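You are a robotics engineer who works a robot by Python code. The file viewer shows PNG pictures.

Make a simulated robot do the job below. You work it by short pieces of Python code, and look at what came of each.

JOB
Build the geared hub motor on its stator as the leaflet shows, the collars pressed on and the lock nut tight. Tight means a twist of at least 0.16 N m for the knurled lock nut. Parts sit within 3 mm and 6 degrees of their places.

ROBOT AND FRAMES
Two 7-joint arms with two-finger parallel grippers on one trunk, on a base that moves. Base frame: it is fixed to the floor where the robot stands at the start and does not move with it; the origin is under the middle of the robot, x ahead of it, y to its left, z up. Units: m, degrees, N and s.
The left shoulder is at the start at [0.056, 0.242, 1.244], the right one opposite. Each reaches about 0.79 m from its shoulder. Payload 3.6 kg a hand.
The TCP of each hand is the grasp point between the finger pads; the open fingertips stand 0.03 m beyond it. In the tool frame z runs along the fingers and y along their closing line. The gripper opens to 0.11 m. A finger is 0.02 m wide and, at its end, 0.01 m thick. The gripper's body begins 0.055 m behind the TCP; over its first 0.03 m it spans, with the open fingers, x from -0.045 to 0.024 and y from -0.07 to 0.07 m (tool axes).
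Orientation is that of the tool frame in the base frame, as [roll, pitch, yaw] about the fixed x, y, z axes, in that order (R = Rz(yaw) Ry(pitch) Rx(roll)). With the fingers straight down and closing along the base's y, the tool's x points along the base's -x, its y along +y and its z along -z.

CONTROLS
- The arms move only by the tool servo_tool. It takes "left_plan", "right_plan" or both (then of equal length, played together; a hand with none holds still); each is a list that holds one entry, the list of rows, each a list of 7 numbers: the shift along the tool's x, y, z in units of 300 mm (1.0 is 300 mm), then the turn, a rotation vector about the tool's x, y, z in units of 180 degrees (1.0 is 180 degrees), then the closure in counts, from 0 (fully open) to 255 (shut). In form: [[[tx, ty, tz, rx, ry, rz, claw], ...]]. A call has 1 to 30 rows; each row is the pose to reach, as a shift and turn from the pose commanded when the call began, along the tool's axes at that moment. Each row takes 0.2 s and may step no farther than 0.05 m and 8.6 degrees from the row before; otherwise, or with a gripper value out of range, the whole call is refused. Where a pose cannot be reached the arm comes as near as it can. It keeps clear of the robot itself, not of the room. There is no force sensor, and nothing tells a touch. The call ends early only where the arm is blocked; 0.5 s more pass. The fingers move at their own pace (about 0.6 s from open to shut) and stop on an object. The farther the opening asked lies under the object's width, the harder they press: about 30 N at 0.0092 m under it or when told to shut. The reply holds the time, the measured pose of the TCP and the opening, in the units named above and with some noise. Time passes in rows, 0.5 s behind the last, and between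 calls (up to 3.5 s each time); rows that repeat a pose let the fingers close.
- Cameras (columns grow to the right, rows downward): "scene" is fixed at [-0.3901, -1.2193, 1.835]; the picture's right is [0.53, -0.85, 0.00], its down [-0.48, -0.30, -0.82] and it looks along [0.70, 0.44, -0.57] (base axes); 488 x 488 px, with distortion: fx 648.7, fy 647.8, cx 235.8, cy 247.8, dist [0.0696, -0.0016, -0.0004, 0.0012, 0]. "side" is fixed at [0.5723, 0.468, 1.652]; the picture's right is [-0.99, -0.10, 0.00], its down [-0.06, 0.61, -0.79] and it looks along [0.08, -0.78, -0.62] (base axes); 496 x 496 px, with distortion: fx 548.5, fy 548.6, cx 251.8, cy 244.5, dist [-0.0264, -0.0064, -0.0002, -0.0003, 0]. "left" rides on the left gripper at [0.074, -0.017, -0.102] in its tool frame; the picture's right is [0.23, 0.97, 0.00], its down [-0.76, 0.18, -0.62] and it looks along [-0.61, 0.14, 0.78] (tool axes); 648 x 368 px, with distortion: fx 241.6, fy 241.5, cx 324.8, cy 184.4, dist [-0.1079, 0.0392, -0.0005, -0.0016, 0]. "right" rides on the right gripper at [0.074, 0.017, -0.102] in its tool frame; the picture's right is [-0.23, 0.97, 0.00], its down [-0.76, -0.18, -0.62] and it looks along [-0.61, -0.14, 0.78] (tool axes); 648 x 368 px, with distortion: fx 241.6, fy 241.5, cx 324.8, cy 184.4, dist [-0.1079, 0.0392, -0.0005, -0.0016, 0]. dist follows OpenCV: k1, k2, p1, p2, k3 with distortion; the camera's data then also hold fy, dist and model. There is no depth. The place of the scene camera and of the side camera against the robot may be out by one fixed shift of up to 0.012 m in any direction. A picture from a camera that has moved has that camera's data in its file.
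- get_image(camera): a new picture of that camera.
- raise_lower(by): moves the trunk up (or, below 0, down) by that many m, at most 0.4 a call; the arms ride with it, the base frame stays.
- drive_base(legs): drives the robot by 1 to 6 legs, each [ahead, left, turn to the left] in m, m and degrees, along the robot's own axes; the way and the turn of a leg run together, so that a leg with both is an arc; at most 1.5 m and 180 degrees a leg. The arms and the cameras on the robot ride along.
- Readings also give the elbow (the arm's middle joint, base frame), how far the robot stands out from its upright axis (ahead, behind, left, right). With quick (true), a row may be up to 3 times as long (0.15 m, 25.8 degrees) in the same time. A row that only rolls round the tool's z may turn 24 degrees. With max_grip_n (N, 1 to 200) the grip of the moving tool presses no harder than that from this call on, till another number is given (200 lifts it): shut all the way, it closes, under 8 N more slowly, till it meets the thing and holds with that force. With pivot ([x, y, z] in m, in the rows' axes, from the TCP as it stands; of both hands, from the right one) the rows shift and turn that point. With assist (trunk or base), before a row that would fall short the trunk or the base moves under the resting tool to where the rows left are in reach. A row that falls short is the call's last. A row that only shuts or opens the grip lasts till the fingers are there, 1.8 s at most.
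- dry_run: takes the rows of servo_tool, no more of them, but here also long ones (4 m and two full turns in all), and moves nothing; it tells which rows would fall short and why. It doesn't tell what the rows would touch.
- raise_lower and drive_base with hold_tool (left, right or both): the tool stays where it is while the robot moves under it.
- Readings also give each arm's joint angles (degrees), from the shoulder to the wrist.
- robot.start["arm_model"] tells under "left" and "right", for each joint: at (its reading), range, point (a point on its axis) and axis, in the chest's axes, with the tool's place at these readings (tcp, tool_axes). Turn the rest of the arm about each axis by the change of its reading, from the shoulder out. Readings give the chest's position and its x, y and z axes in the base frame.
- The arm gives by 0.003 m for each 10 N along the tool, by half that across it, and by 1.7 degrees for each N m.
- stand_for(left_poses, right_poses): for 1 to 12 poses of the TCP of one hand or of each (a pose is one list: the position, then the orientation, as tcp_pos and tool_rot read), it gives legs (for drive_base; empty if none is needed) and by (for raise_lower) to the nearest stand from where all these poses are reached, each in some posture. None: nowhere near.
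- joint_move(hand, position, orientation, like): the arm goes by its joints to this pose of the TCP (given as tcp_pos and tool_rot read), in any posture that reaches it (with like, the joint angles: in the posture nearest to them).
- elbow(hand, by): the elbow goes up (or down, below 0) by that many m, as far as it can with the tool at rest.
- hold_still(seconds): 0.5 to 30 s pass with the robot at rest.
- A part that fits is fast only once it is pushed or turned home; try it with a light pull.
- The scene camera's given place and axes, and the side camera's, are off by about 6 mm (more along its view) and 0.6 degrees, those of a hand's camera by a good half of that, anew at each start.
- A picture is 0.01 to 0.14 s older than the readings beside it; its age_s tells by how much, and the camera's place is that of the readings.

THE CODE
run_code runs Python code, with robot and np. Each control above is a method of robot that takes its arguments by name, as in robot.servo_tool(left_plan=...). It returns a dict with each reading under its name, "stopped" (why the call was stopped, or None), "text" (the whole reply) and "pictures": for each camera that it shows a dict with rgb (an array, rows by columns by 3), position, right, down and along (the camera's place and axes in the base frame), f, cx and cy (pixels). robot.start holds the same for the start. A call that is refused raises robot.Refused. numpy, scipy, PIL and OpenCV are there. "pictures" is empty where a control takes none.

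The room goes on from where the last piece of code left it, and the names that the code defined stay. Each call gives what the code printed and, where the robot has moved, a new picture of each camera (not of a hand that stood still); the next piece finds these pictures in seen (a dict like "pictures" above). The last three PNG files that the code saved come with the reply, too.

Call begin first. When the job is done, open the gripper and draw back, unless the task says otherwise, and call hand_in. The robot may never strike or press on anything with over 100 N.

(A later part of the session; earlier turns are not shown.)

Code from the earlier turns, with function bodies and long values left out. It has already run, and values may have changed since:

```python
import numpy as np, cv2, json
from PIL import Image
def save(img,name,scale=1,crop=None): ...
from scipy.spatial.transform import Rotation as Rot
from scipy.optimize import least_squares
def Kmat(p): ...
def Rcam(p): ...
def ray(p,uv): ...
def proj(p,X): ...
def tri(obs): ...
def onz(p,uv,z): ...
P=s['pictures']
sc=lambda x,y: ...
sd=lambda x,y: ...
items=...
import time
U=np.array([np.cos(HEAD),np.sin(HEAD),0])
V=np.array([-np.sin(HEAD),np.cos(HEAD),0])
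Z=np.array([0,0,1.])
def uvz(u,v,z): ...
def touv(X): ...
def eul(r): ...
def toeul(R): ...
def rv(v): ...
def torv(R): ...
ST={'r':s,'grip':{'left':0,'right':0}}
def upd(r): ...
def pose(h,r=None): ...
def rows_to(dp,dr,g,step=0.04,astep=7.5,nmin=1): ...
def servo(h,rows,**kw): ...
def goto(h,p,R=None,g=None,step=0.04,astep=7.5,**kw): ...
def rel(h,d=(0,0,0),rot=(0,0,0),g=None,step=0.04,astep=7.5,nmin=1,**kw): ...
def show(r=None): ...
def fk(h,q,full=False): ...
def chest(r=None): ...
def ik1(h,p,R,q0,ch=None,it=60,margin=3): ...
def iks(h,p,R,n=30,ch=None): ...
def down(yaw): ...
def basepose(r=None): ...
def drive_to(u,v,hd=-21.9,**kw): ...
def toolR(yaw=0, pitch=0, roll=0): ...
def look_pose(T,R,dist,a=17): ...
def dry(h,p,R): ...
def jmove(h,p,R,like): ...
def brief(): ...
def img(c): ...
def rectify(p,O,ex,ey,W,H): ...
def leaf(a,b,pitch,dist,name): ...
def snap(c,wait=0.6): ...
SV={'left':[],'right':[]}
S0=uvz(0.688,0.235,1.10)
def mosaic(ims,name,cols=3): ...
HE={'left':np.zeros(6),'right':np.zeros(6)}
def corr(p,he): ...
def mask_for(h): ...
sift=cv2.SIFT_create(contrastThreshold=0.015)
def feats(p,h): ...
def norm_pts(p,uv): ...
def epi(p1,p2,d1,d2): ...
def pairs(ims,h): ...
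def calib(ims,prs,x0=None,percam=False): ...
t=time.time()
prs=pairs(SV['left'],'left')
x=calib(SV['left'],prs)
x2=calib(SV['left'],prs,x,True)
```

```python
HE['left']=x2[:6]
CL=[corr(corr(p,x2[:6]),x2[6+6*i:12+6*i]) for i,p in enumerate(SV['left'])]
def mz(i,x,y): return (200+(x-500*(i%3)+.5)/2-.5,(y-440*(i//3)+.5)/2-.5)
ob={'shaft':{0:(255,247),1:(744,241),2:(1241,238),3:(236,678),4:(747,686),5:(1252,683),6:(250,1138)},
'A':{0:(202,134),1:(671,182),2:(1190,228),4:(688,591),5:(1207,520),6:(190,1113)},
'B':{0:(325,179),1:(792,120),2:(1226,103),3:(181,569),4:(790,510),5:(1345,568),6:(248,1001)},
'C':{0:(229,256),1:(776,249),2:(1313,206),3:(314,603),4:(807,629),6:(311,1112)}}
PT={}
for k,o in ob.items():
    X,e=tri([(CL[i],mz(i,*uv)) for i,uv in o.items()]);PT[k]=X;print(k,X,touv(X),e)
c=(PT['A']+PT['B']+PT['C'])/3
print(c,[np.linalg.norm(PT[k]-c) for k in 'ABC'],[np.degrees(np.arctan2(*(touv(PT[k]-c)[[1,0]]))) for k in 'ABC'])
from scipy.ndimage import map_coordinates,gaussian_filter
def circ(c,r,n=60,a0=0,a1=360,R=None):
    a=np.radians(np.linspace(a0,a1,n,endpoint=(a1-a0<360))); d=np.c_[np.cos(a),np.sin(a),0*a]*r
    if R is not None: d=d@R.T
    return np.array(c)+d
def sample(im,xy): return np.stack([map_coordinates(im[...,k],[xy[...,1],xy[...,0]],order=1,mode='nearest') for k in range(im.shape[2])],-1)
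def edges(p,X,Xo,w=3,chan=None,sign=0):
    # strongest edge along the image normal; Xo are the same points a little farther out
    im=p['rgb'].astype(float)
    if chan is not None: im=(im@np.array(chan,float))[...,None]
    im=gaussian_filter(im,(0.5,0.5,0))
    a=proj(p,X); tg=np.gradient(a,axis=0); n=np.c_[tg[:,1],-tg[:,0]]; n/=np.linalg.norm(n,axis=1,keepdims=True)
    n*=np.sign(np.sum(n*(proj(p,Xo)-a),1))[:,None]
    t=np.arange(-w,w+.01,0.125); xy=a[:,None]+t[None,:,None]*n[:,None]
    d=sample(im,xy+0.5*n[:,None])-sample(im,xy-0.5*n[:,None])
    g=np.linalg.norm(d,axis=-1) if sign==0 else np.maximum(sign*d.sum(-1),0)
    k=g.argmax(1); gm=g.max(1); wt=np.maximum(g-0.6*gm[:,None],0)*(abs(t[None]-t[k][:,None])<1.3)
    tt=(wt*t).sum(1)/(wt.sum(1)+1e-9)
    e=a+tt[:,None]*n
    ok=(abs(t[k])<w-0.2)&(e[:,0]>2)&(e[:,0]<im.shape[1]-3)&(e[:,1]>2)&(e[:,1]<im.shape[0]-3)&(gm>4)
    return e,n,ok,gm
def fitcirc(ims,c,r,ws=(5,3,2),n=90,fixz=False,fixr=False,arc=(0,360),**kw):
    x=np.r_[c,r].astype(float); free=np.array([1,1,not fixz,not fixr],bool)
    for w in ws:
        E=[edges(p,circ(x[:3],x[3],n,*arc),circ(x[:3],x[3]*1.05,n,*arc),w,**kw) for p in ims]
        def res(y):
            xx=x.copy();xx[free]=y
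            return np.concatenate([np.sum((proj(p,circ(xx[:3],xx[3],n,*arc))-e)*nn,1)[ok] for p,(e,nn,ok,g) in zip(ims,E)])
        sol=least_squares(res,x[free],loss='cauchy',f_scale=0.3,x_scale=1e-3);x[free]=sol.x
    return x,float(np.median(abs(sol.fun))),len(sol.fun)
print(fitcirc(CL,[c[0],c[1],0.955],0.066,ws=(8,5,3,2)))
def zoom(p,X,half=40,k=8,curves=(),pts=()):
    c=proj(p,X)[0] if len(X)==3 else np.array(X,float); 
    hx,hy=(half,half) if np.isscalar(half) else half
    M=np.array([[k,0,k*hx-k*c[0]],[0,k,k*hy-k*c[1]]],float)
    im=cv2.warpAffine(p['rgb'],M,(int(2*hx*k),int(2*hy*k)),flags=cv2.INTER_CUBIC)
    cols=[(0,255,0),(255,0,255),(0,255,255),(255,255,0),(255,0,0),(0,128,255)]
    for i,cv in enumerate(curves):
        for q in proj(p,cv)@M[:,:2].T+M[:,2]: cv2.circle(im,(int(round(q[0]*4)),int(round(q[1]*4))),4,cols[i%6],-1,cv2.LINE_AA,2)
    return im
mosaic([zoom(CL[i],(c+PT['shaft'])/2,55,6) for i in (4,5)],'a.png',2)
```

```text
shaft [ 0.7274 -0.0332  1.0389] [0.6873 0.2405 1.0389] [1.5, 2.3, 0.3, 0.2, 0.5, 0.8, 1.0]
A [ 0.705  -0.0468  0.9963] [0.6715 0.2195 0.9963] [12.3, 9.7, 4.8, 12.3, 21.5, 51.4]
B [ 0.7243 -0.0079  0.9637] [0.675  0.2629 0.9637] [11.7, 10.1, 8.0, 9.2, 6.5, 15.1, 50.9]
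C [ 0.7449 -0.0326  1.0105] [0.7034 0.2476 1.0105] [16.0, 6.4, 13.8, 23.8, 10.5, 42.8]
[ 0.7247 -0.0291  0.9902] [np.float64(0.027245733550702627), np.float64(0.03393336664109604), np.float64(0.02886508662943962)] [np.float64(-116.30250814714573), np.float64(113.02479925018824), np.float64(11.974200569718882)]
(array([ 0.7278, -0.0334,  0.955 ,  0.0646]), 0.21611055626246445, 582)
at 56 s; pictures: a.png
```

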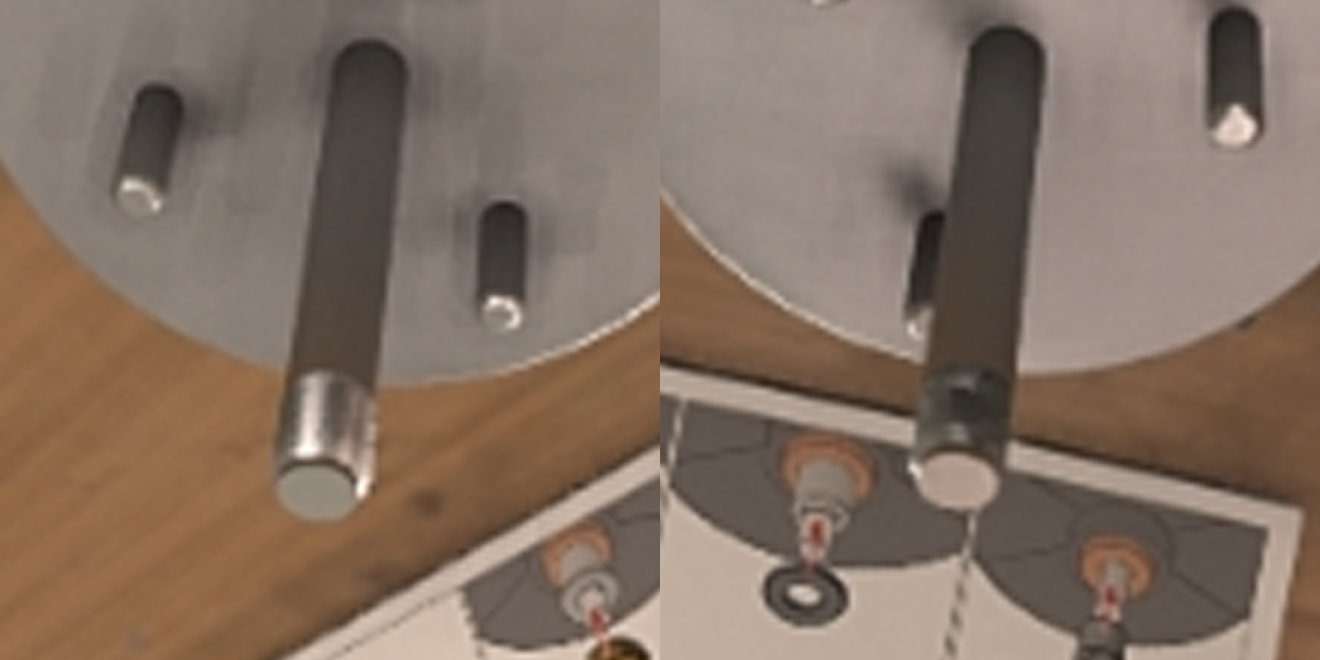

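```python
ob['A'][6]=(248,1001);ob['B'][6]=(311,1112);ob['C'][6]=(190,1113)
for k,o in ob.items():
    X,e=tri([(CL[i],mz(i,*uv)) for i,uv in o.items()]);PT[k]=X;print(k,X,touv(X),e)
c=(PT['A']+PT['B']+PT['C'])/3
print(c,[np.linalg.norm(PT[k]-c) for k in 'ABC'],[np.degrees(np.arctan2(*(touv(PT[k]-c)[[1,0]]))) for k in 'ABC'])
goto('left',uvz(0.62,0.22,1.19),toolR(0,10))
r=upd(robot.raise_lower(by=-0.04))
r=drive_to(0.19,-0.28); brief()
```

```text
shaft [ 0.7274 -0.0332  1.0389] [0.6873 0.2405 1.0389] [1.5, 2.3, 0.3, 0.2, 0.5, 0.8, 1.0]
A [ 0.6992 -0.0515  0.9775] [0.6679 0.213  0.9775] [0.4, 0.7, 0.9, 0.8, 0.8, 0.1]
B [0.7262 0.0007 0.9773] [0.6736 0.2716 0.9773] [0.8, 0.9, 0.6, 0.3, 0.9, 0.2, 0.4]
C [ 0.7579 -0.0495  0.9768] [0.7217 0.2368 0.9768] [0.7, 0.7, 0.6, 0.4, 0.6, 0.7]
[ 0.7278 -0.0334  0.9772] [np.float64(0.0338530993173679), np.float64(0.034180786382322574), np.float64(0.03416518901562063)] [np.float64(-125.81585781648029), np.float64(114.4671037065237), np.float64(-6.151514541246432)]
base uv [ 0.1921 -0.2788  0.    ] -21.7
left uvz [ 0.6331 -0.0126  1.1502] rot [180.0, 10.1, 158.4] gap 0.1102 [117.9, 58.9, -89.3, 116.2, 139.1, -118.6, 97.9] elb [0.4301 0.217  1.2697]
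right uvz [ 0.6138 -0.6513  1.1597] rot [180.0, 0.0, 158.1] gap 0.1101 [131.5, 69.2, -104.4, 107.1, 153.6, -129.8, 85.5] elb [ 0.3789 -0.8054  1.2781]
base [ 0.1921 -0.2788  0.    ] -21.7 chest [ 0.2384 -0.2833  1.207 ] t 61.2
at 61 s; pictures: scene, right, left, side
```

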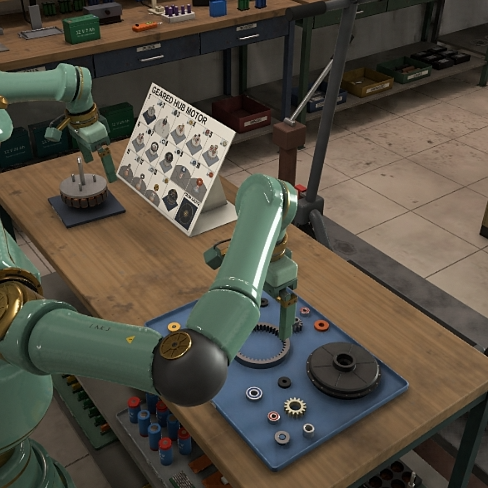

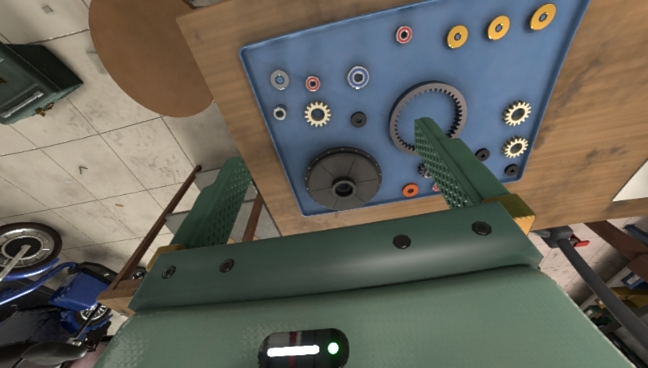

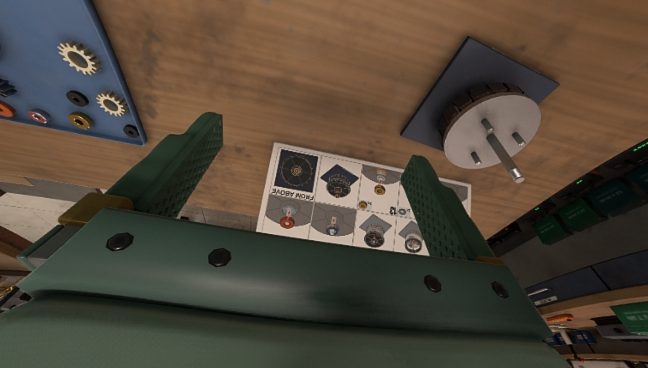

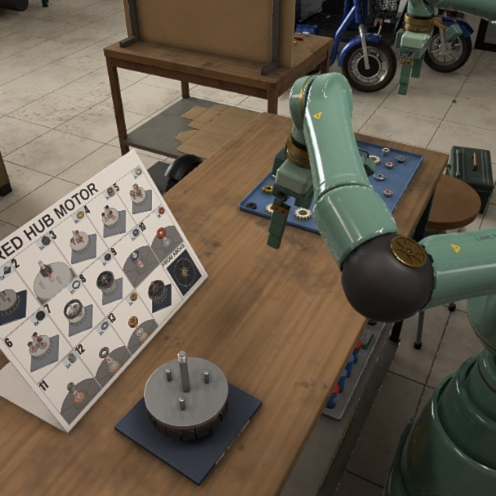

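```python
TV=[]
for u,v,z,yaw,pitch in ((0.68,-0.62,1.02,0,0),(0.66,-0.68,1.0,45,0),(0.66,-0.52,1.0,90,0),(0.66,-0.42,1.0,30,0),(0.78,-0.36,1.01,-40,10),(0.80,-0.45,1.0,0,15),(0.79,-0.52,1.01,45,10),(0.76,-0.60,1.03,-20,20),(0.70,-0.50,1.08,-70,0),(0.70,-0.50,1.08,0,0)):
    r=goto('right',uvz(u,v,z),toolR(yaw,pitch)); p=snap('right'); TV.append(p)
    print(yaw,pitch,touv(pose('right')[0]),ST['r']['right_joint angles'],[v for k,v in r.items() if 'reach' in k])
mosaic([p['rgb'][0:240,100:580] for p in TV],'a.png')
prs=pairs(TV,'right');print([(i,j,len(a)) for i,j,a,b in prs])
x=calib(TV,prs); x2=calib(TV,prs,np.zeros(6),True); print(x2[6:].reshape(-1,6)*1e3)
```

```text
0 0 [ 0.6821 -0.6193  1.0212] [107.0, 60.3, -101.6, 99.4, 126.9, -104.0, 71.4] []
45 0 [ 0.6574 -0.6789  0.9988] [98.6, 69.5, -94.5, 100.3, 123.2, -105.0, 19.2] []
90 0 [ 0.6606 -0.5205  0.9985] [98.5, 51.2, -93.8, 108.3, 122.4, -105.3, 0.6] []
30 0 [ 0.659  -0.4208  0.9989] [106.5, 34.7, -103.9, 104.7, 123.9, -95.6, 67.9] []
-40 10 [ 0.7808 -0.3616  1.0126] [110.7, 10.3, -113.8, 69.1, 126.9, -90.9, 123.3] []
0 15 [ 0.8002 -0.4503  0.9988] [104.8, 29.3, -105.3, 80.3, 110.3, -83.0, 76.7] []
45 10 [ 0.7891 -0.5184  1.01  ] [100.1, 39.2, -95.9, 76.9, 121.2, -91.1, 19.8] []
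-20 20 [ 0.7601 -0.6004  1.0298] [112.4, 52.6, -108.9, 97.4, 104.8, -87.2, 92.8] []
-70 0 [ 0.6986 -0.5003  1.0808] [125.3, 40.1, -116.1, 95.9, 139.8, -97.1, 149.0] []
0 0 [ 0.7025 -0.4992  1.0806] [114.6, 42.2, -101.2, 95.3, 137.6, -108.8, 87.3] []
[(0, 1, 20), (0, 2, 14), (0, 3, 9), (0, 5, 25), (0, 6, 24), (0, 7, 25), (0, 8, 9), (0, 9, 138), (1, 3, 9), (2, 6, 15), (2, 7, 15), (3, 6, 18), (3, 9, 13), (4, 5, 12), (5, 6, 8), (5, 7, 19), (5, 9, 31), (6, 7, 22), (6, 9, 12), (7, 8, 8), (7, 9, 40), (8, 9, 20)]
n 506 med before 0.738276293007463 after 0.532225966961694 t mm [-0.9469 -3.7146 -1.0724] r deg [0.0275 0.0782 0.018 ] sd [0.2194 0.4356 0.2671] [0.0514 0.0331 0.0258]
n 506 med before 0.738276293007463 after 0.3282539861234556 t mm [-0.8228 -4.4456 -0.0661] r deg [0.0506 0.0691 0.1473] sd [0.4519 1.2071 1.071 ] [0.1017 0.0926 0.0982]
[[ 0.0132 -0.0244 -0.3482  1.2046 -2.0984  0.6574]
 [ 0.1533  0.0322  0.1017 -1.0774  1.1692 -3.2077]
 [-0.4193  0.3254 -0.1597 -0.9139 -1.7074 -0.3347]
 [ 0.541  -1.1803 -0.3335 -0.1092  3.4391 -1.2301]
 [-0.0009  0.044  -0.0293 -0.2195  0.4155 -1.0967]
 [-0.544   0.4295  0.2818  0.4952 -0.4992 -0.5895]
 [ 0.0447  0.799  -0.1865  0.8797 -0.4562  2.8824]
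 [-0.1986 -0.7707  0.2198 -0.934  -2.4996  2.8437]
 [ 0.2355 -0.1359  0.447  -0.8664  1.562   0.5829]
 [ 0.1623  0.4119  0.006   1.5961  0.7501 -0.3469]]
at 88 s; pictures: scene, right, side, a.png
```

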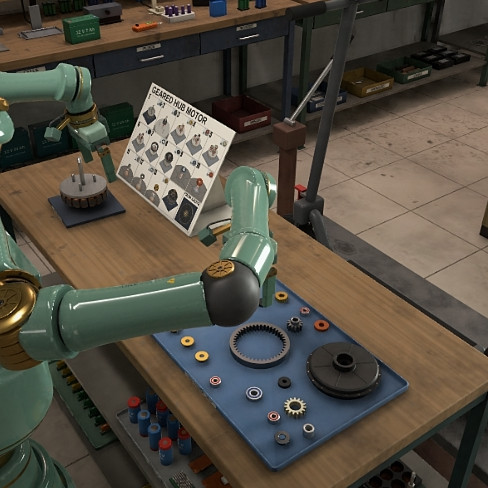

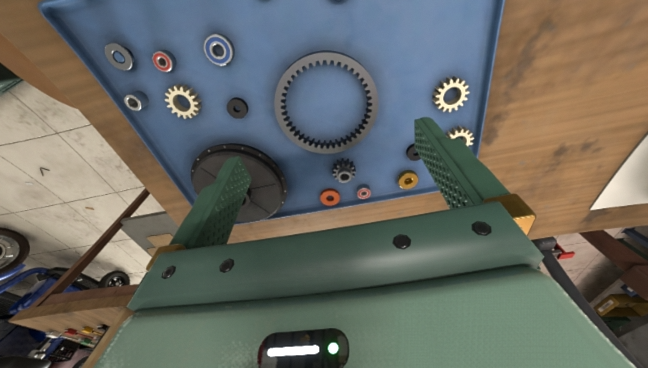

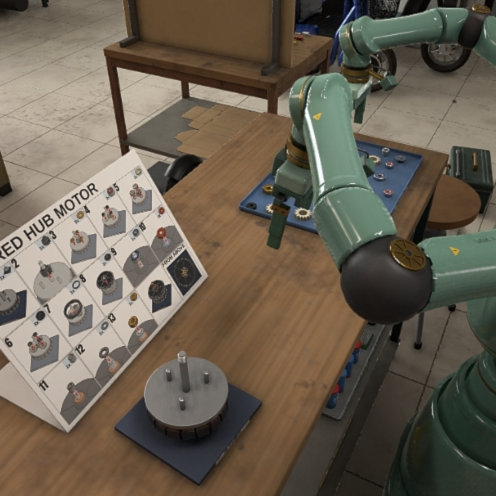

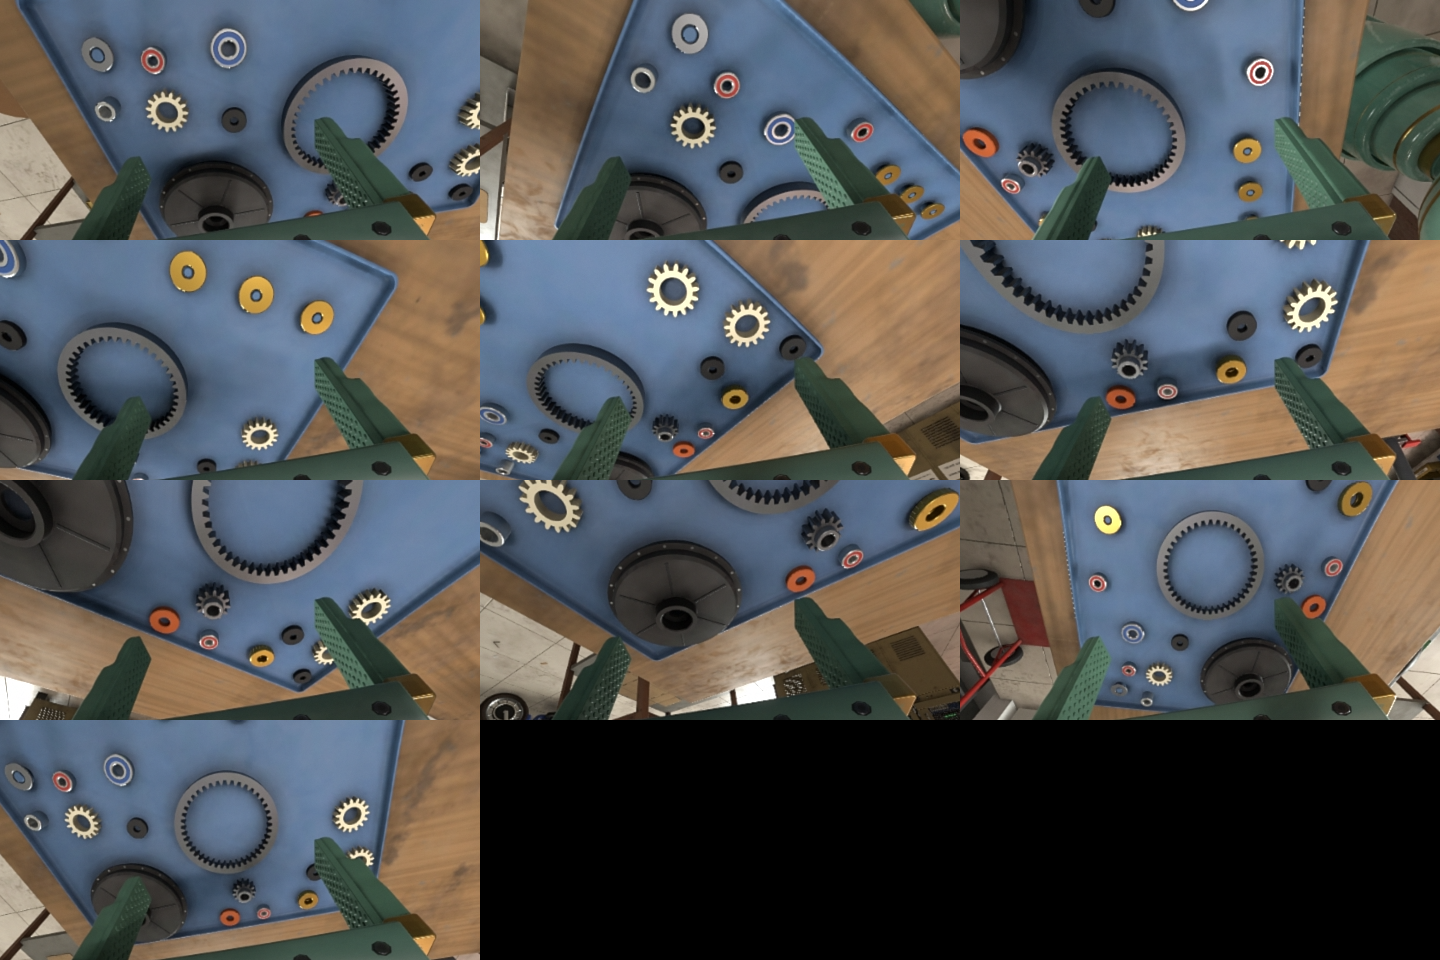

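```python
HE['right']=x2[:6].copy()
CT=[corr(corr(p,x2[:6]),x2[6+6*i:12+6*i]) for i,p in enumerate(TV)]
PARTS={k:tri([(P['scene'],sc(*a)),(P['side'],sd(*b))])[0] for k,(a,b) in items.items()}
MK={h:mask_for(h) for h in('left','right')}
def ortho(p,c,half=0.025,px=200,ex=-V,ey=-U):
    c=np.array(c); return rectify(p,c-half*ex-half*ey,2*half*ex,2*half*ey,px,px)
def visible(p,c,r,h='right'):
    uv=proj(p,circ(c,r,12)); 
    if ((np.array(c)-p['position'])@p['along'])<0.05: return False
    if uv.min()<1 or uv[:,0].max()>646 or uv[:,1].max()>366: return False
    return all(MK[h][int(y),int(x)] for x,y in uv)
# refine each centre by matching the plan views of the top face
def refine_center(c,r,ims):
    ims=[p for p in ims if visible(p,c,r) and np.linalg.norm(p['position']-c)<0.33]
    a=np.linspace(0,2*np.pi,24,endpoint=False); rr=np.linspace(0.35*r,1.05*r,10)
    G=np.stack([np.outer(rr,np.cos(a)),np.outer(rr,np.sin(a)),np.zeros((10,24))],-1).reshape(-1,3)
    F=[gaussian_filter(p['rgb'].astype(float),(0.8,0.8,0)) for p in ims]
    def cost(x):
        e=0
        for p,f in zip(ims,F):
            v=sample(f,proj(p,x+G)).reshape(10,24,3); v=v/ (v.mean()+20)
            m=np.median(v,1,keepdims=True); e+=np.abs(v-m).mean()/(np.abs(m-m.mean(0)).mean()+0.05)
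        return e/len(ims)
    from scipy.optimize import minimize
    best=min((cost(c+np.array([i,j,k])*0.003),i,j,k) for i in range(-2,3) for j in range(-2,3) for k in range(-2,2))
    x0=c+np.array(best[1:])*0.003
    sol=minimize(cost,x0,method='Nelder-Mead',options=dict(initial_simplex=np.vstack([x0,x0+np.eye(3)*0.0015]),xatol=5e-5,fatol=1e-3))
    return sol.x,ims
RAD=dict(w1=.014,w2=.014,w3=.014,b1=.011,b2=.011,b3=.011,blue=.016,washer=.014,spacer=.009,g1=.016,g2=.016,g3=.016,c1=.012,c2=.012,c3=.012,seal=.016,sun=.009,nut=.014,cover=.02,ring=.064)
tiles=[]
for k in RAD:
    c,ims=refine_center(PARTS[k],RAD[k],CT); print(k,touv(c),(c-PARTS[k])*1e3,len(ims)); PARTS[k]=c
    ims.sort(key=lambda p:np.linalg.norm(p['position']-c))
    for p in (ims*3)[:3]:
        t=ortho(p,c,0.025 if k not in('ring',) else 0.075); cv2.putText(t,k,(2,12),0,0.45,(255,255,0)); cv2.drawMarker(t,(100,100),(0,255,0),0,8); tiles.append(t)
mosaic(tiles[:30],'a.png',6);mosaic(tiles[30:],'b.png',6)
```

```text
w1 [ 0.6079 -0.3618  0.9065] [-2.5876 -6.4587 -2.1358] 1
w2 [ 0.6067 -0.4138  0.9128] [-2.6113 -4.1359  3.7689] 1
w3 [ 0.6092 -0.4675  0.9096] [ 0.3979 -4.7159  0.4879] 4
b1 [ 0.5856 -0.5247  0.9101] [-1.2648 11.8951  0.0128] 3
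b2 [ 0.6306 -0.6606  0.9103] [ 6.0951  8.3885 -0.0181] 3
b3 [ 0.8802 -0.4795  0.9037] [ 6.1765 -5.9935 -6.1664] 5
blue [ 0.6342 -0.6059  0.9088] [-0.2552 -2.725   1.2696] 2
washer [ 0.612  -0.7202  0.9   ] [ -0.796   -4.3269 -10.4681] 2
spacer [ 0.6624 -0.7225  0.9098] [ 6.9889  6.373  -5.9926] 3
g1 [ 0.7468 -0.3457  0.9117] [5.7068 3.5055 2.9876] 2
g2 [ 0.8085 -0.3457  0.9061] [-6.1234 -6.7057 -2.5968] 2
g3 [ 0.6714 -0.6822  0.9083] [-6.3916 -5.8839 -2.9944] 3
Traceback (most recent call last):
  File "code19", line 33, in <module>
    c,ims=refine_center(PARTS[k],RAD[k],CT); print(k,touv(c),(c-PARTS[k])*1e3,len(ims)); PARTS[k]=c
          ~~~~~~~~~~~~~^^^^^^^^^^^^^^^^^^^^
  File "code19", line 26, in refine_center
    best=min((cost(c+np.array([i,j,k])*0.003),i,j,k) for i in range(-2,3) for j in range(-2,3) for k in range(-2,2))
  File "code19", line 26, in <genexpr>
    best=min((cost(c+np.array([i,j,k])*0.003),i,j,k) for i in range(-2,3) for j in range(-2,3) for k in range(-2,2))
              ~~~~^^^^^^^^^^^^^^^^^^^^^^^^^^^
  File "code19", line 24, in cost
    return e/len(ims)
           ~^~~~~~~~~
ZeroDivisionError: division by zero
at 88 s; pictures: none, as the robot has not moved
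```

```python
picks=[dict(washer=(97,54),b2=(153,61),blue=(228,49),spacer=(105,112),g3=(167,112),c3=(234,120),c2=(421,172),c1=(460,191),cover=(212,222)),
dict(washer=(689,33),spacer=(642,80),b2=(726,86),g3=(693,127),blue=(780,130),c3=(731,173),b1=(862,132),w3=(888,174),w2=(911,193),w1=(932,210)),
dict(b1=(1259,72),w3=(1246,151),w2=(1249,192),seal=(979,143),b3=(1009,186),sun=(1030,165)),
dict(w3=(187,272),w2=(256,295),w1=(317,318),g1=(260,435),c2=(206,467),c3=(11,336)),
dict(g1=(672,290),g2=(747,325),c1=(793,348),c2=(712,368),nut=(735,399),b3=(706,434),seal=(683,450),sun=(664,434),c3=(548,437),blue=(491,416),g3=(519,453)),
dict(g2=(1311,308),c2=(1241,326),nut=(1231,372),c1=(1309,357),b3=(1167,392),seal=(1120,398),sun=(1129,370)),
dict(seal=(164,621),b3=(209,642),sun=(213,610),nut=(262,658),c2=(293,635),c1=(302,677),g1=(371,608)),
dict(g3=(549,506),cover=(676,621),sun=(827,540),b3=(852,559),seal=(801,580),nut=(935,511)),
dict(w3=(1107,520),b1=(1097,583),blue=(1132,634),b2=(1128,670),washer=(1119,690),spacer=(1146,702),g3=(1159,676),c3=(1180,642),sun=(1293,582),b3=(1334,567),seal=(1314,608),nut=(1356,499),cover=(1247,688)),
dict(washer=(18,777),b2=(62,782),blue=(117,770),spacer=(33,823),g3=(82,822),c3=(137,828),g1=(351,815),sun=(244,897),seal=(229,918),b3=(263,913),nut=(308,901))]
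picks=[{k:np.array([100+x-480*(i%3)-.3,y-240*(i//3)-.3]) for k,(x,y) in d.items()} for i,d in enumerate(picks)]
names=[k for k in RAD if k!='ring']
def ba(picks,ims,X0):
    n=len(ims)
    def res(x):
        X=dict(zip(names,x[6+6*n:].reshape(-1,3)));e=[]
        for i,d in enumerate(picks):
            c=corr(corr(ims[i],x[:6]),x[6+6*i:12+6*i]); e.append((proj(c,[X[k] for k in d])-np.array(list(d.values()))).ravel()/0.5)
        return np.concatenate(e+[x[:3]/0.004,x[3:6]/0.008,(x[6:6+6*n].reshape(-1,6)/np.array([.0005]*3+[.002]*3)).ravel()])
    sol=least_squares(res,np.r_[np.zeros(6+6*n),np.concatenate([X0[k] for k in names])],x_scale=1e-3,loss='soft_l1');x=sol.x
    print(np.median(abs(sol.fun)),x[:3]*1e3,np.degrees(x[3:6]),np.sqrt(np.diag(np.linalg.inv(sol.jac.T@sol.jac)))[:6]*1e3)
    return x[:6],[corr(corr(ims[i],x[:6]),x[6+6*i:12+6*i]) for i in range(n)],dict(zip(names,x[6+6*n:].reshape(-1,3)))
he,CT,X=ba(picks,TV,PARTS); PARTS.update(X); HE['right']=he
rr,_,_=fitcirc([CT[i] for i in (8,9)],PARTS['ring'],0.064,ws=(8,5,3,2)); print('ring',rr,touv(rr[:3])); PARTS['ring']=rr[:3]
tiles=[]
for k in RAD:
    c=PARTS[k]; print(k,touv(c))
    ims=[CT[i] for i,d in enumerate(picks) if k in d] if k!='ring' else [CT[i] for i in (8,9,2)]
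    ims.sort(key=lambda p:np.linalg.norm(p['position']-c))
    for p in (ims*3)[:3]:
        t=ortho(p,c,0.025 if k not in('ring',) else 0.075); cv2.putText(t,k,(2,12),0,0.45,(255,255,0)); cv2.drawMarker(t,(100,100),(0,255,0),0,8); tiles.append(t)
mosaic(tiles[:30],'a.png',6);mosaic(tiles[30:],'b.png',6)
```

```text
0.41450084493821626 [ 0.7621 -1.6375 -1.8639] [ 0.0822 -0.2004 -0.0466] [0.7877 1.6337 1.5903 2.7062 2.5905 2.5869]
ring [ 0.489  -0.7413  0.8992  0.0627] [ 0.7302 -0.5054  0.8992]
w1 [ 0.6126 -0.3538  0.8909]
w2 [ 0.6119 -0.4096  0.8911]
w3 [ 0.6114 -0.4654  0.8934]
b1 [ 0.595  -0.5375  0.8937]
b2 [ 0.6319 -0.6736  0.8934]
b3 [ 0.8797 -0.4803  0.8924]
blue [ 0.6383 -0.6068  0.8922]
washer [ 0.6139 -0.7197  0.8935]
spacer [ 0.6622 -0.7355  0.8998]
g1 [ 0.7486 -0.3525  0.8911]
g2 [ 0.8183 -0.338   0.8917]
g3 [ 0.6791 -0.6784  0.8934]
c1 [ 0.8765 -0.3284  0.8859]
c2 [ 0.8247 -0.3965  0.8863]
c3 [ 0.7062 -0.6155  0.8873]
seal [ 0.8794 -0.5352  0.8879]
sun [ 0.8309 -0.5026  0.9034]
nut [ 0.8687 -0.4104  0.894 ]
cover [ 0.8212 -0.6688  0.9148]
ring [ 0.7302 -0.5054  0.8992]
at 88 s; pictures: a.png, b.png
```

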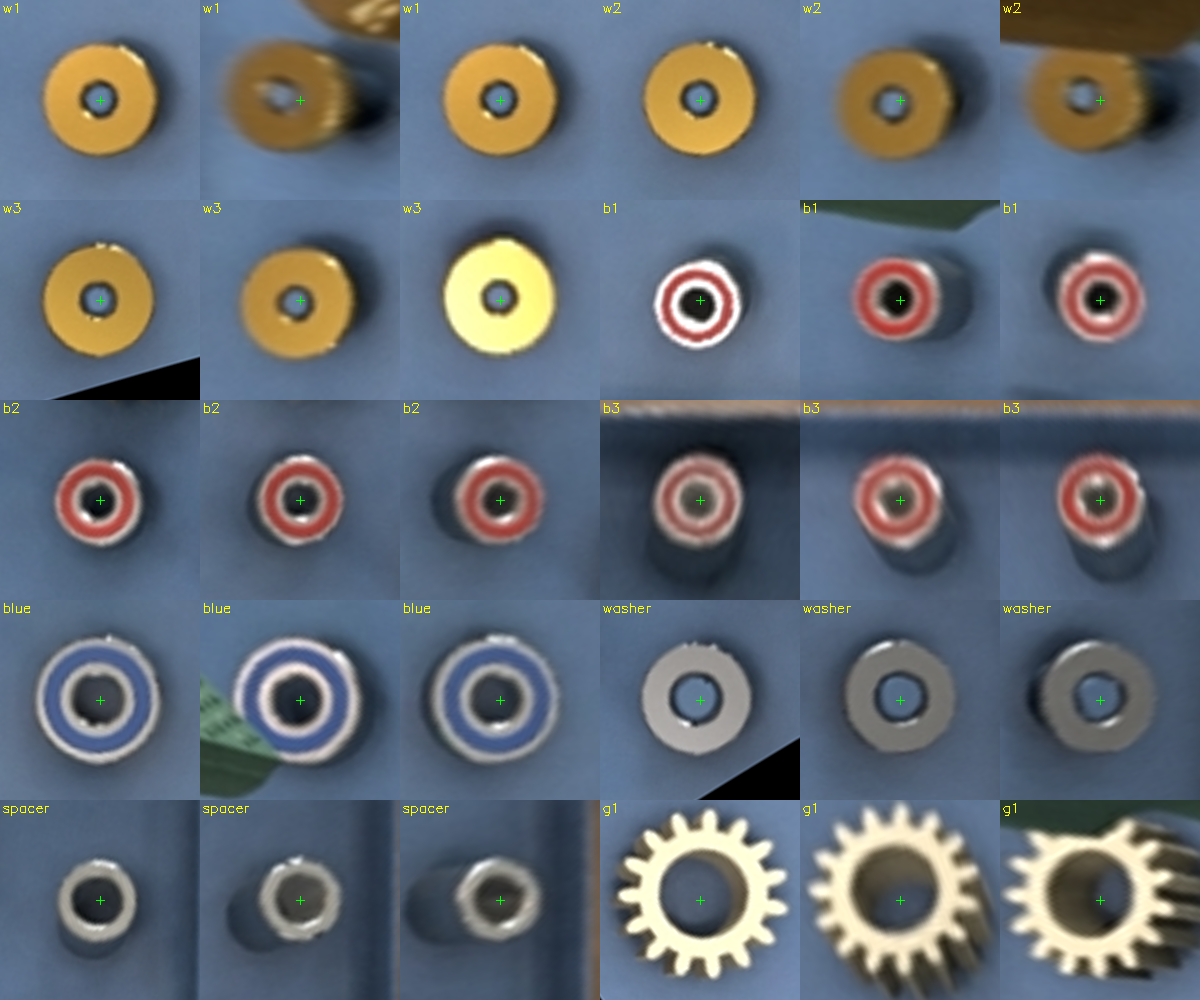

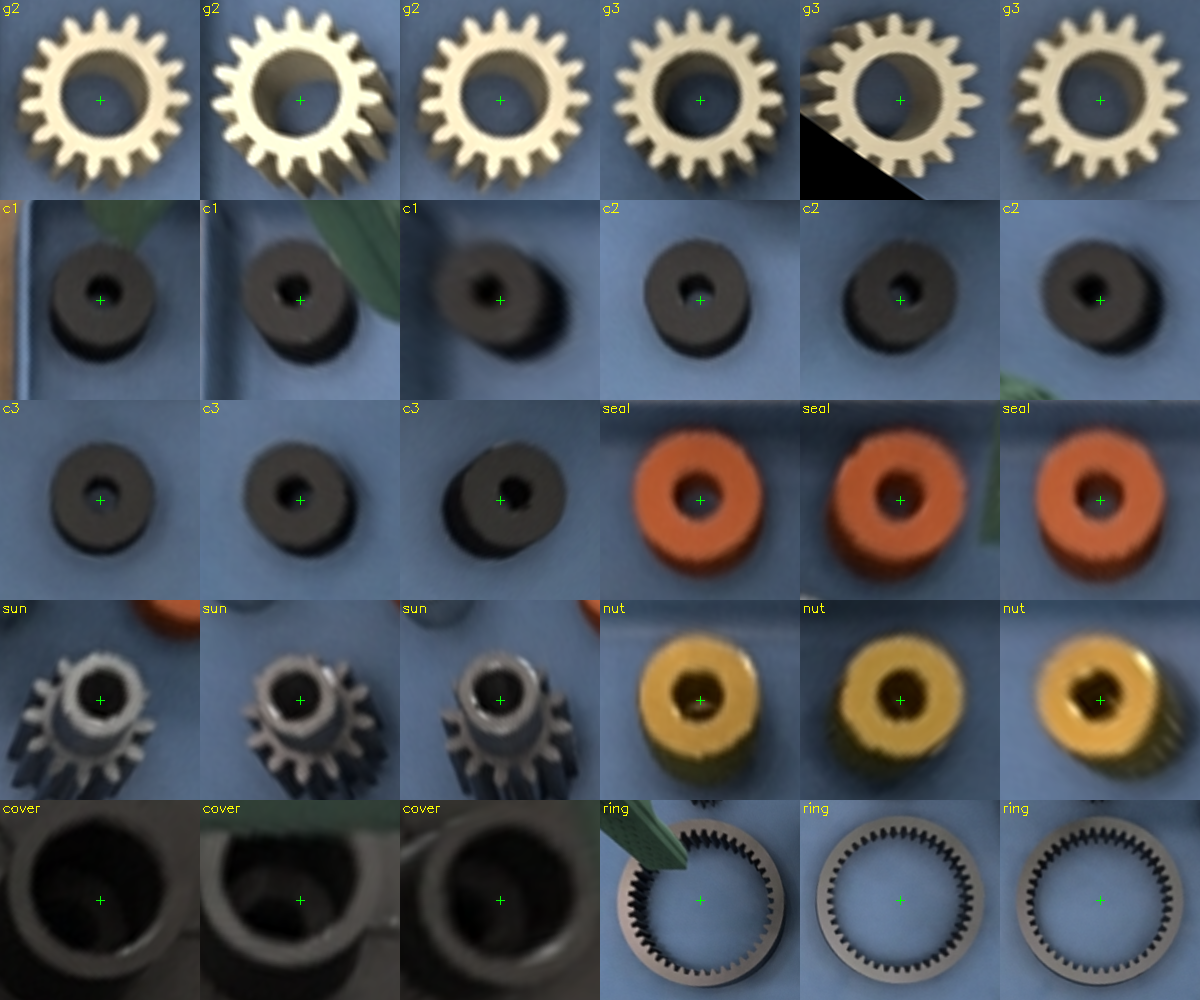

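```python
r=goto('right',uvz(0.675,-0.395,0.97),toolR(0,0),g=255)
r=goto('right',uvz(0.675,-0.395,0.93),toolR(0,0)); upd(robot.hold_still(seconds=1)); 
r=goto('right',uvz(0.675,-0.395,0.925),toolR(0,0)); p=snap('right'); CLOSED=p
z0=pose('right')[0][2]; print(touv(pose('right')[0]),ST['r']['right_finger_gap'])
for i in range(1,14):
    r=rel('right',(0,0,-0.0015),nmin=2); a=pose('right')[0]; upd(robot.hold_still(seconds=0.5)); b=pose('right')[0]
    lag=b[2]-(z0-0.0015*i); print(i,round(z0-0.0015*i,4),touv(a),touv(b),round(lag*1e3,1),ST['r']['right_tool_rot'],ST['r']['chest position'])
    if lag>0.0025: break
save(img('right'),'a.png',4,(220,20,440,220))
r=rel('right',(0,0,0.03)); print(touv(pose('right')[0]))
```

```text
[ 0.6736 -0.3962  0.9243] 0.0
1 0.9228 [ 0.6749 -0.3974  0.9238] [ 0.6748 -0.3974  0.9238] 1.0 [179.7, -0.1, 158.1] [0.1181, -0.3492, 1.2044]
2 0.9213 [ 0.6747 -0.3968  0.9226] [ 0.6746 -0.3967  0.9226] 1.3 [179.7, -0.1, 158.1] [0.1181, -0.3493, 1.2044]
3 0.9198 [ 0.6757 -0.3987  0.9207] [ 0.6756 -0.3987  0.9207] 0.9 [179.7, -0.1, 158.1] [0.1181, -0.3492, 1.2044]
4 0.9183 [ 0.6765 -0.3981  0.9194] [ 0.6765 -0.398   0.9194] 1.1 [179.7, -0.1, 158.1] [0.1181, -0.3492, 1.2044]
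5 0.9168 [ 0.6773 -0.3977  0.9166] [ 0.6773 -0.3976  0.9167] -0.1 [179.7, -0.1, 158.1] [0.1181, -0.3492, 1.2044]
6 0.9153 [ 0.6761 -0.3973  0.9149] [ 0.676  -0.3972  0.9149] -0.4 [179.7, -0.1, 158.1] [0.1181, -0.3492, 1.2044]
7 0.9138 [ 0.6754 -0.3976  0.9143] [ 0.6754 -0.3976  0.9143] 0.5 [179.7, 0.0, 158.1] [0.1181, -0.3492, 1.2044]
8 0.9123 [ 0.6754 -0.3975  0.9143] [ 0.6754 -0.3975  0.9143] 2.0 [179.8, 0.0, 158.1] [0.1179, -0.3493, 1.2044]
9 0.9108 [ 0.6754 -0.3974  0.9143] [ 0.6754 -0.3974  0.9143] 3.5 [179.9, 0.0, 158.1] [0.1179, -0.3488, 1.2038]
[ 0.6752 -0.3972  0.9396]
at 102 s; pictures: scene, right, side, a.png
```

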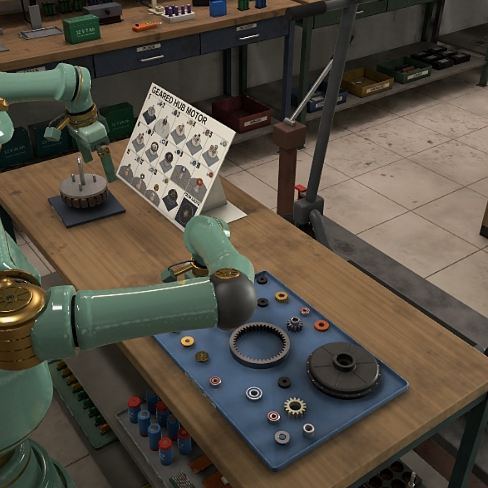

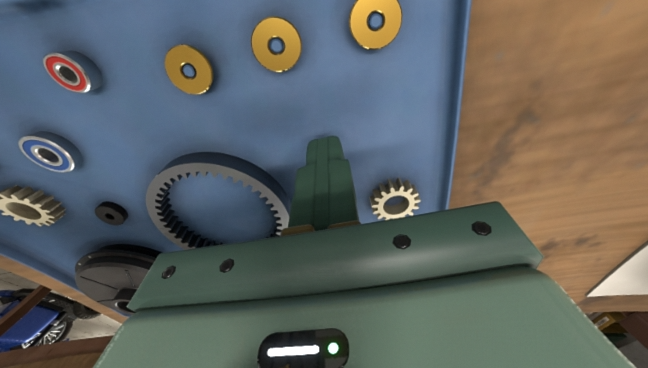

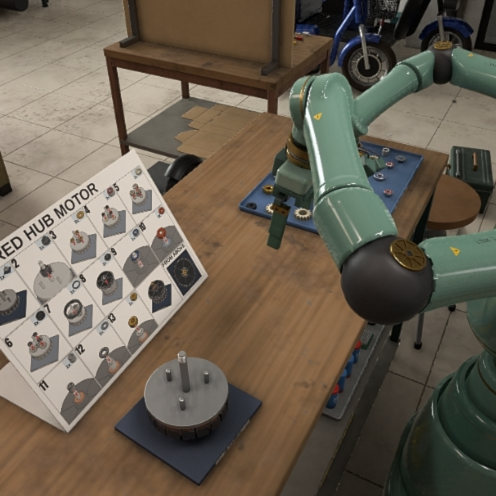

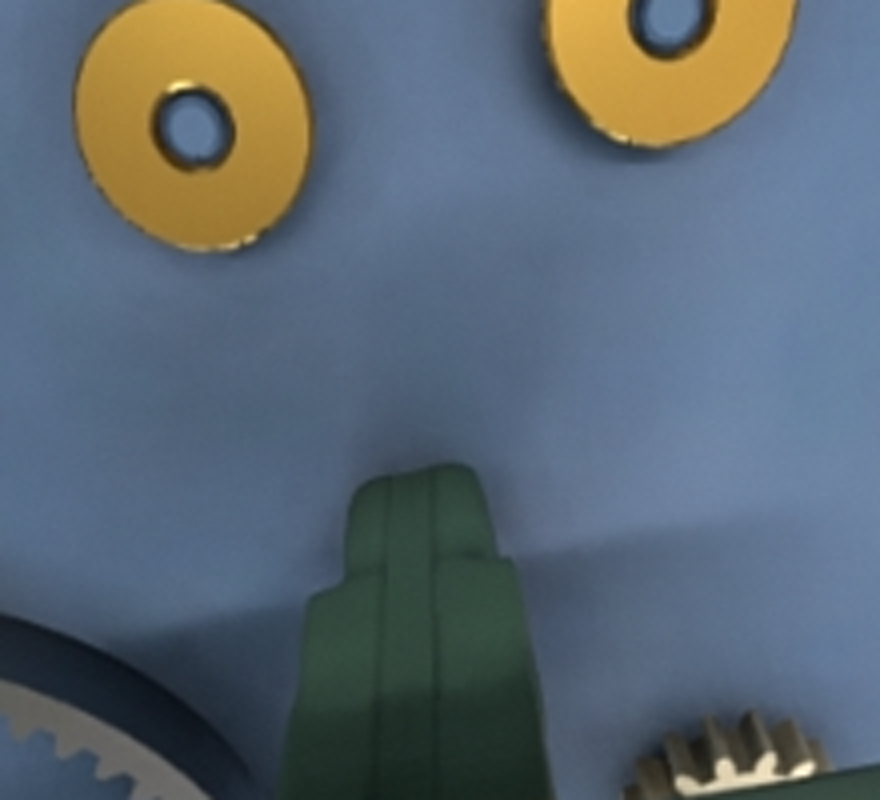

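```python
def tp(h='right'): return touv(pose(h)[0])*1e3
r=rel('right',(0,0,0.03))
print(tp())
for i in range(4):
    r=rel('right',(0,0,0)); print('zero',tp(),r['right_tool_rot'],r['right_joint angles'])
for i in range(8):
    r=rel('right',0.0003*U); print('u+.3',tp(),r['right_tool_rot'],r['right_joint angles'])
for i in range(8):
    r=rel('right',0.0003*V); print('v+.3',tp(),r['right_tool_rot'],r['right_joint angles'])
for i in range(8):
    r=rel('right',-0.001*Z); print('z-1',tp(),r['right_tool_rot'],r['right_joint angles'])
```

```text
[ 674.5544 -397.2678  968.9   ]
zero [ 675.575  -396.8575  969.    ] [179.7, -0.1, 158.1] [102.0, 29.8, -103.2, 99.1, 120.4, -93.7, 97.0]
zero [ 675.7979 -396.8757  968.9   ] [179.7, -0.1, 158.1] [102.0, 29.8, -103.2, 99.1, 120.4, -93.7, 97.0]
zero [ 675.7606 -396.7829  968.8   ] [179.7, -0.2, 158.1] [102.0, 29.8, -103.2, 99.1, 120.4, -93.7, 97.0]
zero [ 675.6678 -396.8202  968.8   ] [179.7, -0.2, 158.1] [102.0, 29.8, -103.2, 99.1, 120.4, -93.7, 97.0]
u+.3 [ 674.4061 -397.4352  969.1   ] [179.7, -0.2, 158.1] [102.0, 29.8, -103.1, 98.9, 120.5, -93.7, 96.9]
u+.3 [ 674.4989 -397.3979  969.2   ] [179.7, -0.1, 158.1] [102.1, 29.8, -103.1, 98.9, 120.5, -93.7, 96.9]
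u+.3 [ 676.1699 -397.265   969.8   ] [179.7, -0.2, 158.1] [102.1, 29.8, -103.1, 98.8, 120.6, -93.8, 96.8]
u+.3 [ 676.542  -397.6543  971.    ] [179.7, -0.2, 158.1] [102.1, 29.6, -103.1, 98.5, 120.6, -93.9, 96.7]
u+.3 [ 676.6348 -397.617   970.9   ] [179.7, -0.2, 158.1] [102.1, 29.6, -103.1, 98.5, 120.6, -93.8, 96.7]
u+.3 [ 676.542  -397.6543  970.9   ] [179.7, -0.2, 158.1] [102.1, 29.6, -103.1, 98.5, 120.6, -93.8, 96.7]
u+.3 [ 676.542  -397.6543  970.9   ] [179.7, -0.2, 158.1] [102.1, 29.6, -103.1, 98.5, 120.6, -93.8, 96.7]
u+.3 [ 677.4134 -396.8729  969.9   ] [179.7, -0.2, 158.1] [102.0, 29.6, -103.0, 98.2, 120.6, -93.8, 96.4]
v+.3 [ 677.2834 -396.8174  969.9   ] [179.7, -0.2, 158.1] [102.0, 29.6, -103.0, 98.2, 120.6, -93.8, 96.4]
v+.3 [ 678.0447 -396.8347  970.5   ] [179.7, -0.2, 158.1] [102.0, 29.5, -103.0, 98.3, 120.7, -93.9, 96.5]
v+.3 [ 678.082  -396.9275  970.5   ] [179.7, -0.2, 158.1] [102.0, 29.5, -103.0, 98.3, 120.7, -93.9, 96.5]
v+.3 [ 678.0447 -396.8347  970.5   ] [179.7, -0.1, 158.1] [102.0, 29.5, -103.0, 98.3, 120.7, -93.9, 96.5]
v+.3 [ 678.0438 -396.2962  970.1   ] [179.7, -0.2, 158.1] [102.1, 29.5, -103.0, 98.3, 120.7, -93.9, 96.6]
v+.3 [ 678.0065 -396.2034  970.1   ] [179.7, -0.2, 158.1] [102.1, 29.5, -103.0, 98.3, 120.7, -93.9, 96.6]
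v+.3 [ 677.447  -394.8116  971.4   ] [179.7, -0.2, 158.1] [102.2, 29.4, -103.0, 98.3, 120.8, -93.9, 96.8]
v+.3 [ 676.349  -393.4208  972.3   ] [179.7, -0.2, 158.1] [102.1, 29.1, -103.0, 98.1, 120.8, -93.9, 96.8]
z-1 [ 678.9488 -393.4535  969.6   ] [179.7, -0.2, 158.1] [102.0, 29.2, -103.0, 98.0, 120.6, -93.8, 96.6]
z-1 [ 677.7636 -395.331   969.    ] [179.7, -0.2, 158.1] [101.8, 29.2, -103.1, 98.0, 120.4, -93.7, 96.6]
z-1 [ 676.1289 -395.0182  967.1   ] [179.7, -0.2, 158.1] [101.7, 29.3, -103.1, 98.2, 120.3, -93.6, 96.7]
z-1 [ 676.6675 -395.0172  966.6   ] [179.7, -0.2, 158.1] [101.7, 29.2, -103.1, 98.1, 120.2, -93.5, 96.6]
z-1 [ 678.042  -395.2191  964.6   ] [179.7, -0.2, 158.1] [101.5, 29.1, -103.1, 97.9, 120.0, -93.4, 96.5]
z-1 [ 678.6541 -394.8653  964.8   ] [179.7, -0.2, 158.1] [101.3, 29.3, -103.2, 98.0, 119.7, -93.3, 96.4]
z-1 [ 676.4628 -394.7762  963.2   ] [179.7, -0.2, 158.1] [101.2, 29.2, -103.2, 98.0, 119.6, -93.2, 96.5]
z-1 [ 676.1854 -395.4266  962.7   ] [179.7, -0.1, 158.1] [101.1, 29.3, -103.2, 98.1, 119.5, -93.1, 96.4]
at 115 s; pictures: scene, right, side
```

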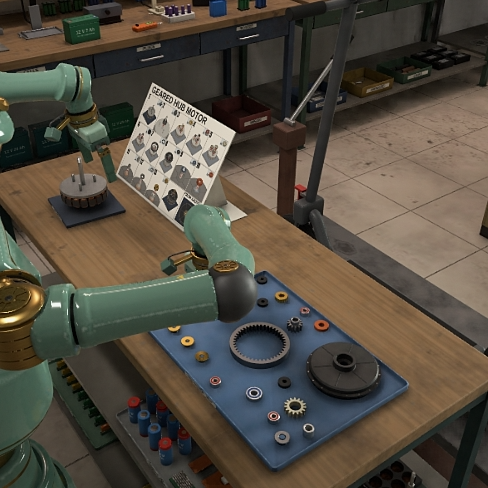

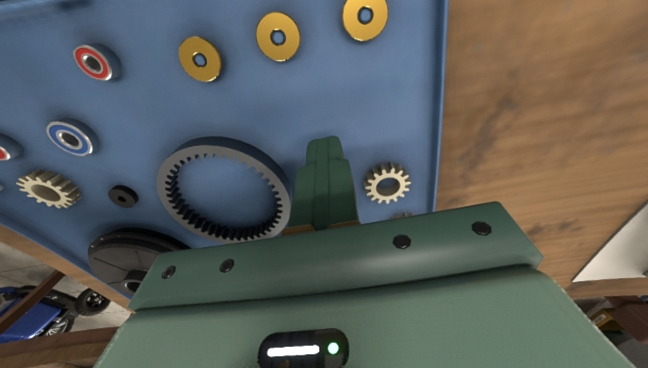

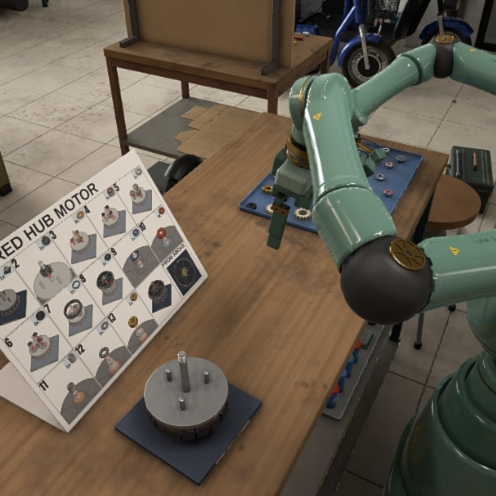

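```python
def cimg(h,wait=0.5):
    p=snap(h,wait) if wait else img(h); return corr(p,HE[h])
def washer_meas(p,k):
    x,e,n=fitcirc([p],PARTS[k],0.014,ws=(6,3,2),fixz=True,chan=(1,0.3,-1),sign=-1); return x
out=[]
for i in range(12):
    d=np.random.default_rng(i).normal(size=3)*0.0006
    r=rel('right',d); p=cimg('right'); a=washer_meas(p,'w2'); b=washer_meas(p,'w3')
    print(touv(d)*1e3,tp(),'w2',touv(a[:3])[:2]*1e3,round(a[3]*1e3,2),'w3',touv(b[:3])[:2]*1e3,round(b[3]*1e3,2))
```

```text
[ 0.0996 -0.0454  0.3843] [ 678.2657 -395.7758  963.8   ] w2 [ 611.5718 -409.661 ] 13.77 w3 [ 610.88   -464.0542] 13.81
[0.0085 0.5347 0.1983] [ 678.2657 -395.7758  963.8   ] w2 [ 611.5525 -409.5575] 13.77 w3 [ 610.8886 -463.9252] 13.81
[ 0.2222 -0.2487 -0.2478] [ 678.2657 -395.7758  963.8   ] w2 [ 611.5412 -409.548 ] 13.77 w3 [ 610.8676 -463.9177] 13.81
[ 1.7081 -0.966   0.2509] [ 678.9353 -396.3689  962.4   ] w2 [ 611.5869 -409.5033] 13.81 w3 [ 611.0139 -464.0977] 13.86
[-0.3238 -0.2431  0.9982] [ 679.5656 -395.7922  964.9   ] w2 [ 611.776  -409.9175] 13.75 w3 [ 611.1776 -464.258 ] 13.79
[-0.1501 -0.9167 -0.149 ] [ 679.2691 -396.1269  966.1   ] w2 [ 612.184  -409.9109] 13.79 w3 [ 611.4785 -464.406 ] 13.84
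[ 0.1887  1.2247 -1.532 ] [ 678.6532 -394.3267  963.5   ] w2 [ 612.0314 -411.8131] 13.82 w3 [ 611.4177 -466.486 ] 13.93
[-0.0662  0.1666 -0.1645] [ 679.1544 -394.233   963.    ] w2 [ 612.0265 -411.8023] 13.84 w3 [ 611.4452 -466.5179] 13.9
[-0.6686 -1.1331 -0.8167] [ 678.6187 -395.8495  962.2   ] w2 [ 611.7586 -410.3962] 13.78 w3 [ 611.1502 -464.8369] 13.81
[-0.5013 -0.0445 -0.9938] [ 677.4307 -396.1115  961.2   ] w2 [ 611.9421 -409.5988] 13.77 w3 [ 611.2943 -463.9184] 13.77
[-0.452  -0.6505 -0.4691] [ 678.1739 -396.3516  960.1   ] w2 [ 610.9935 -411.2443] 13.73 w3 [ 610.4369 -465.4185] 13.75
[-0.2853  0.7646  0.7348] [ 677.9692 -396.1106  961.    ] w2 [ 611.4756 -408.9744] 13.82 w3 [ 610.8571 -463.6003] 13.86
at 126 s; pictures: scene, side
```

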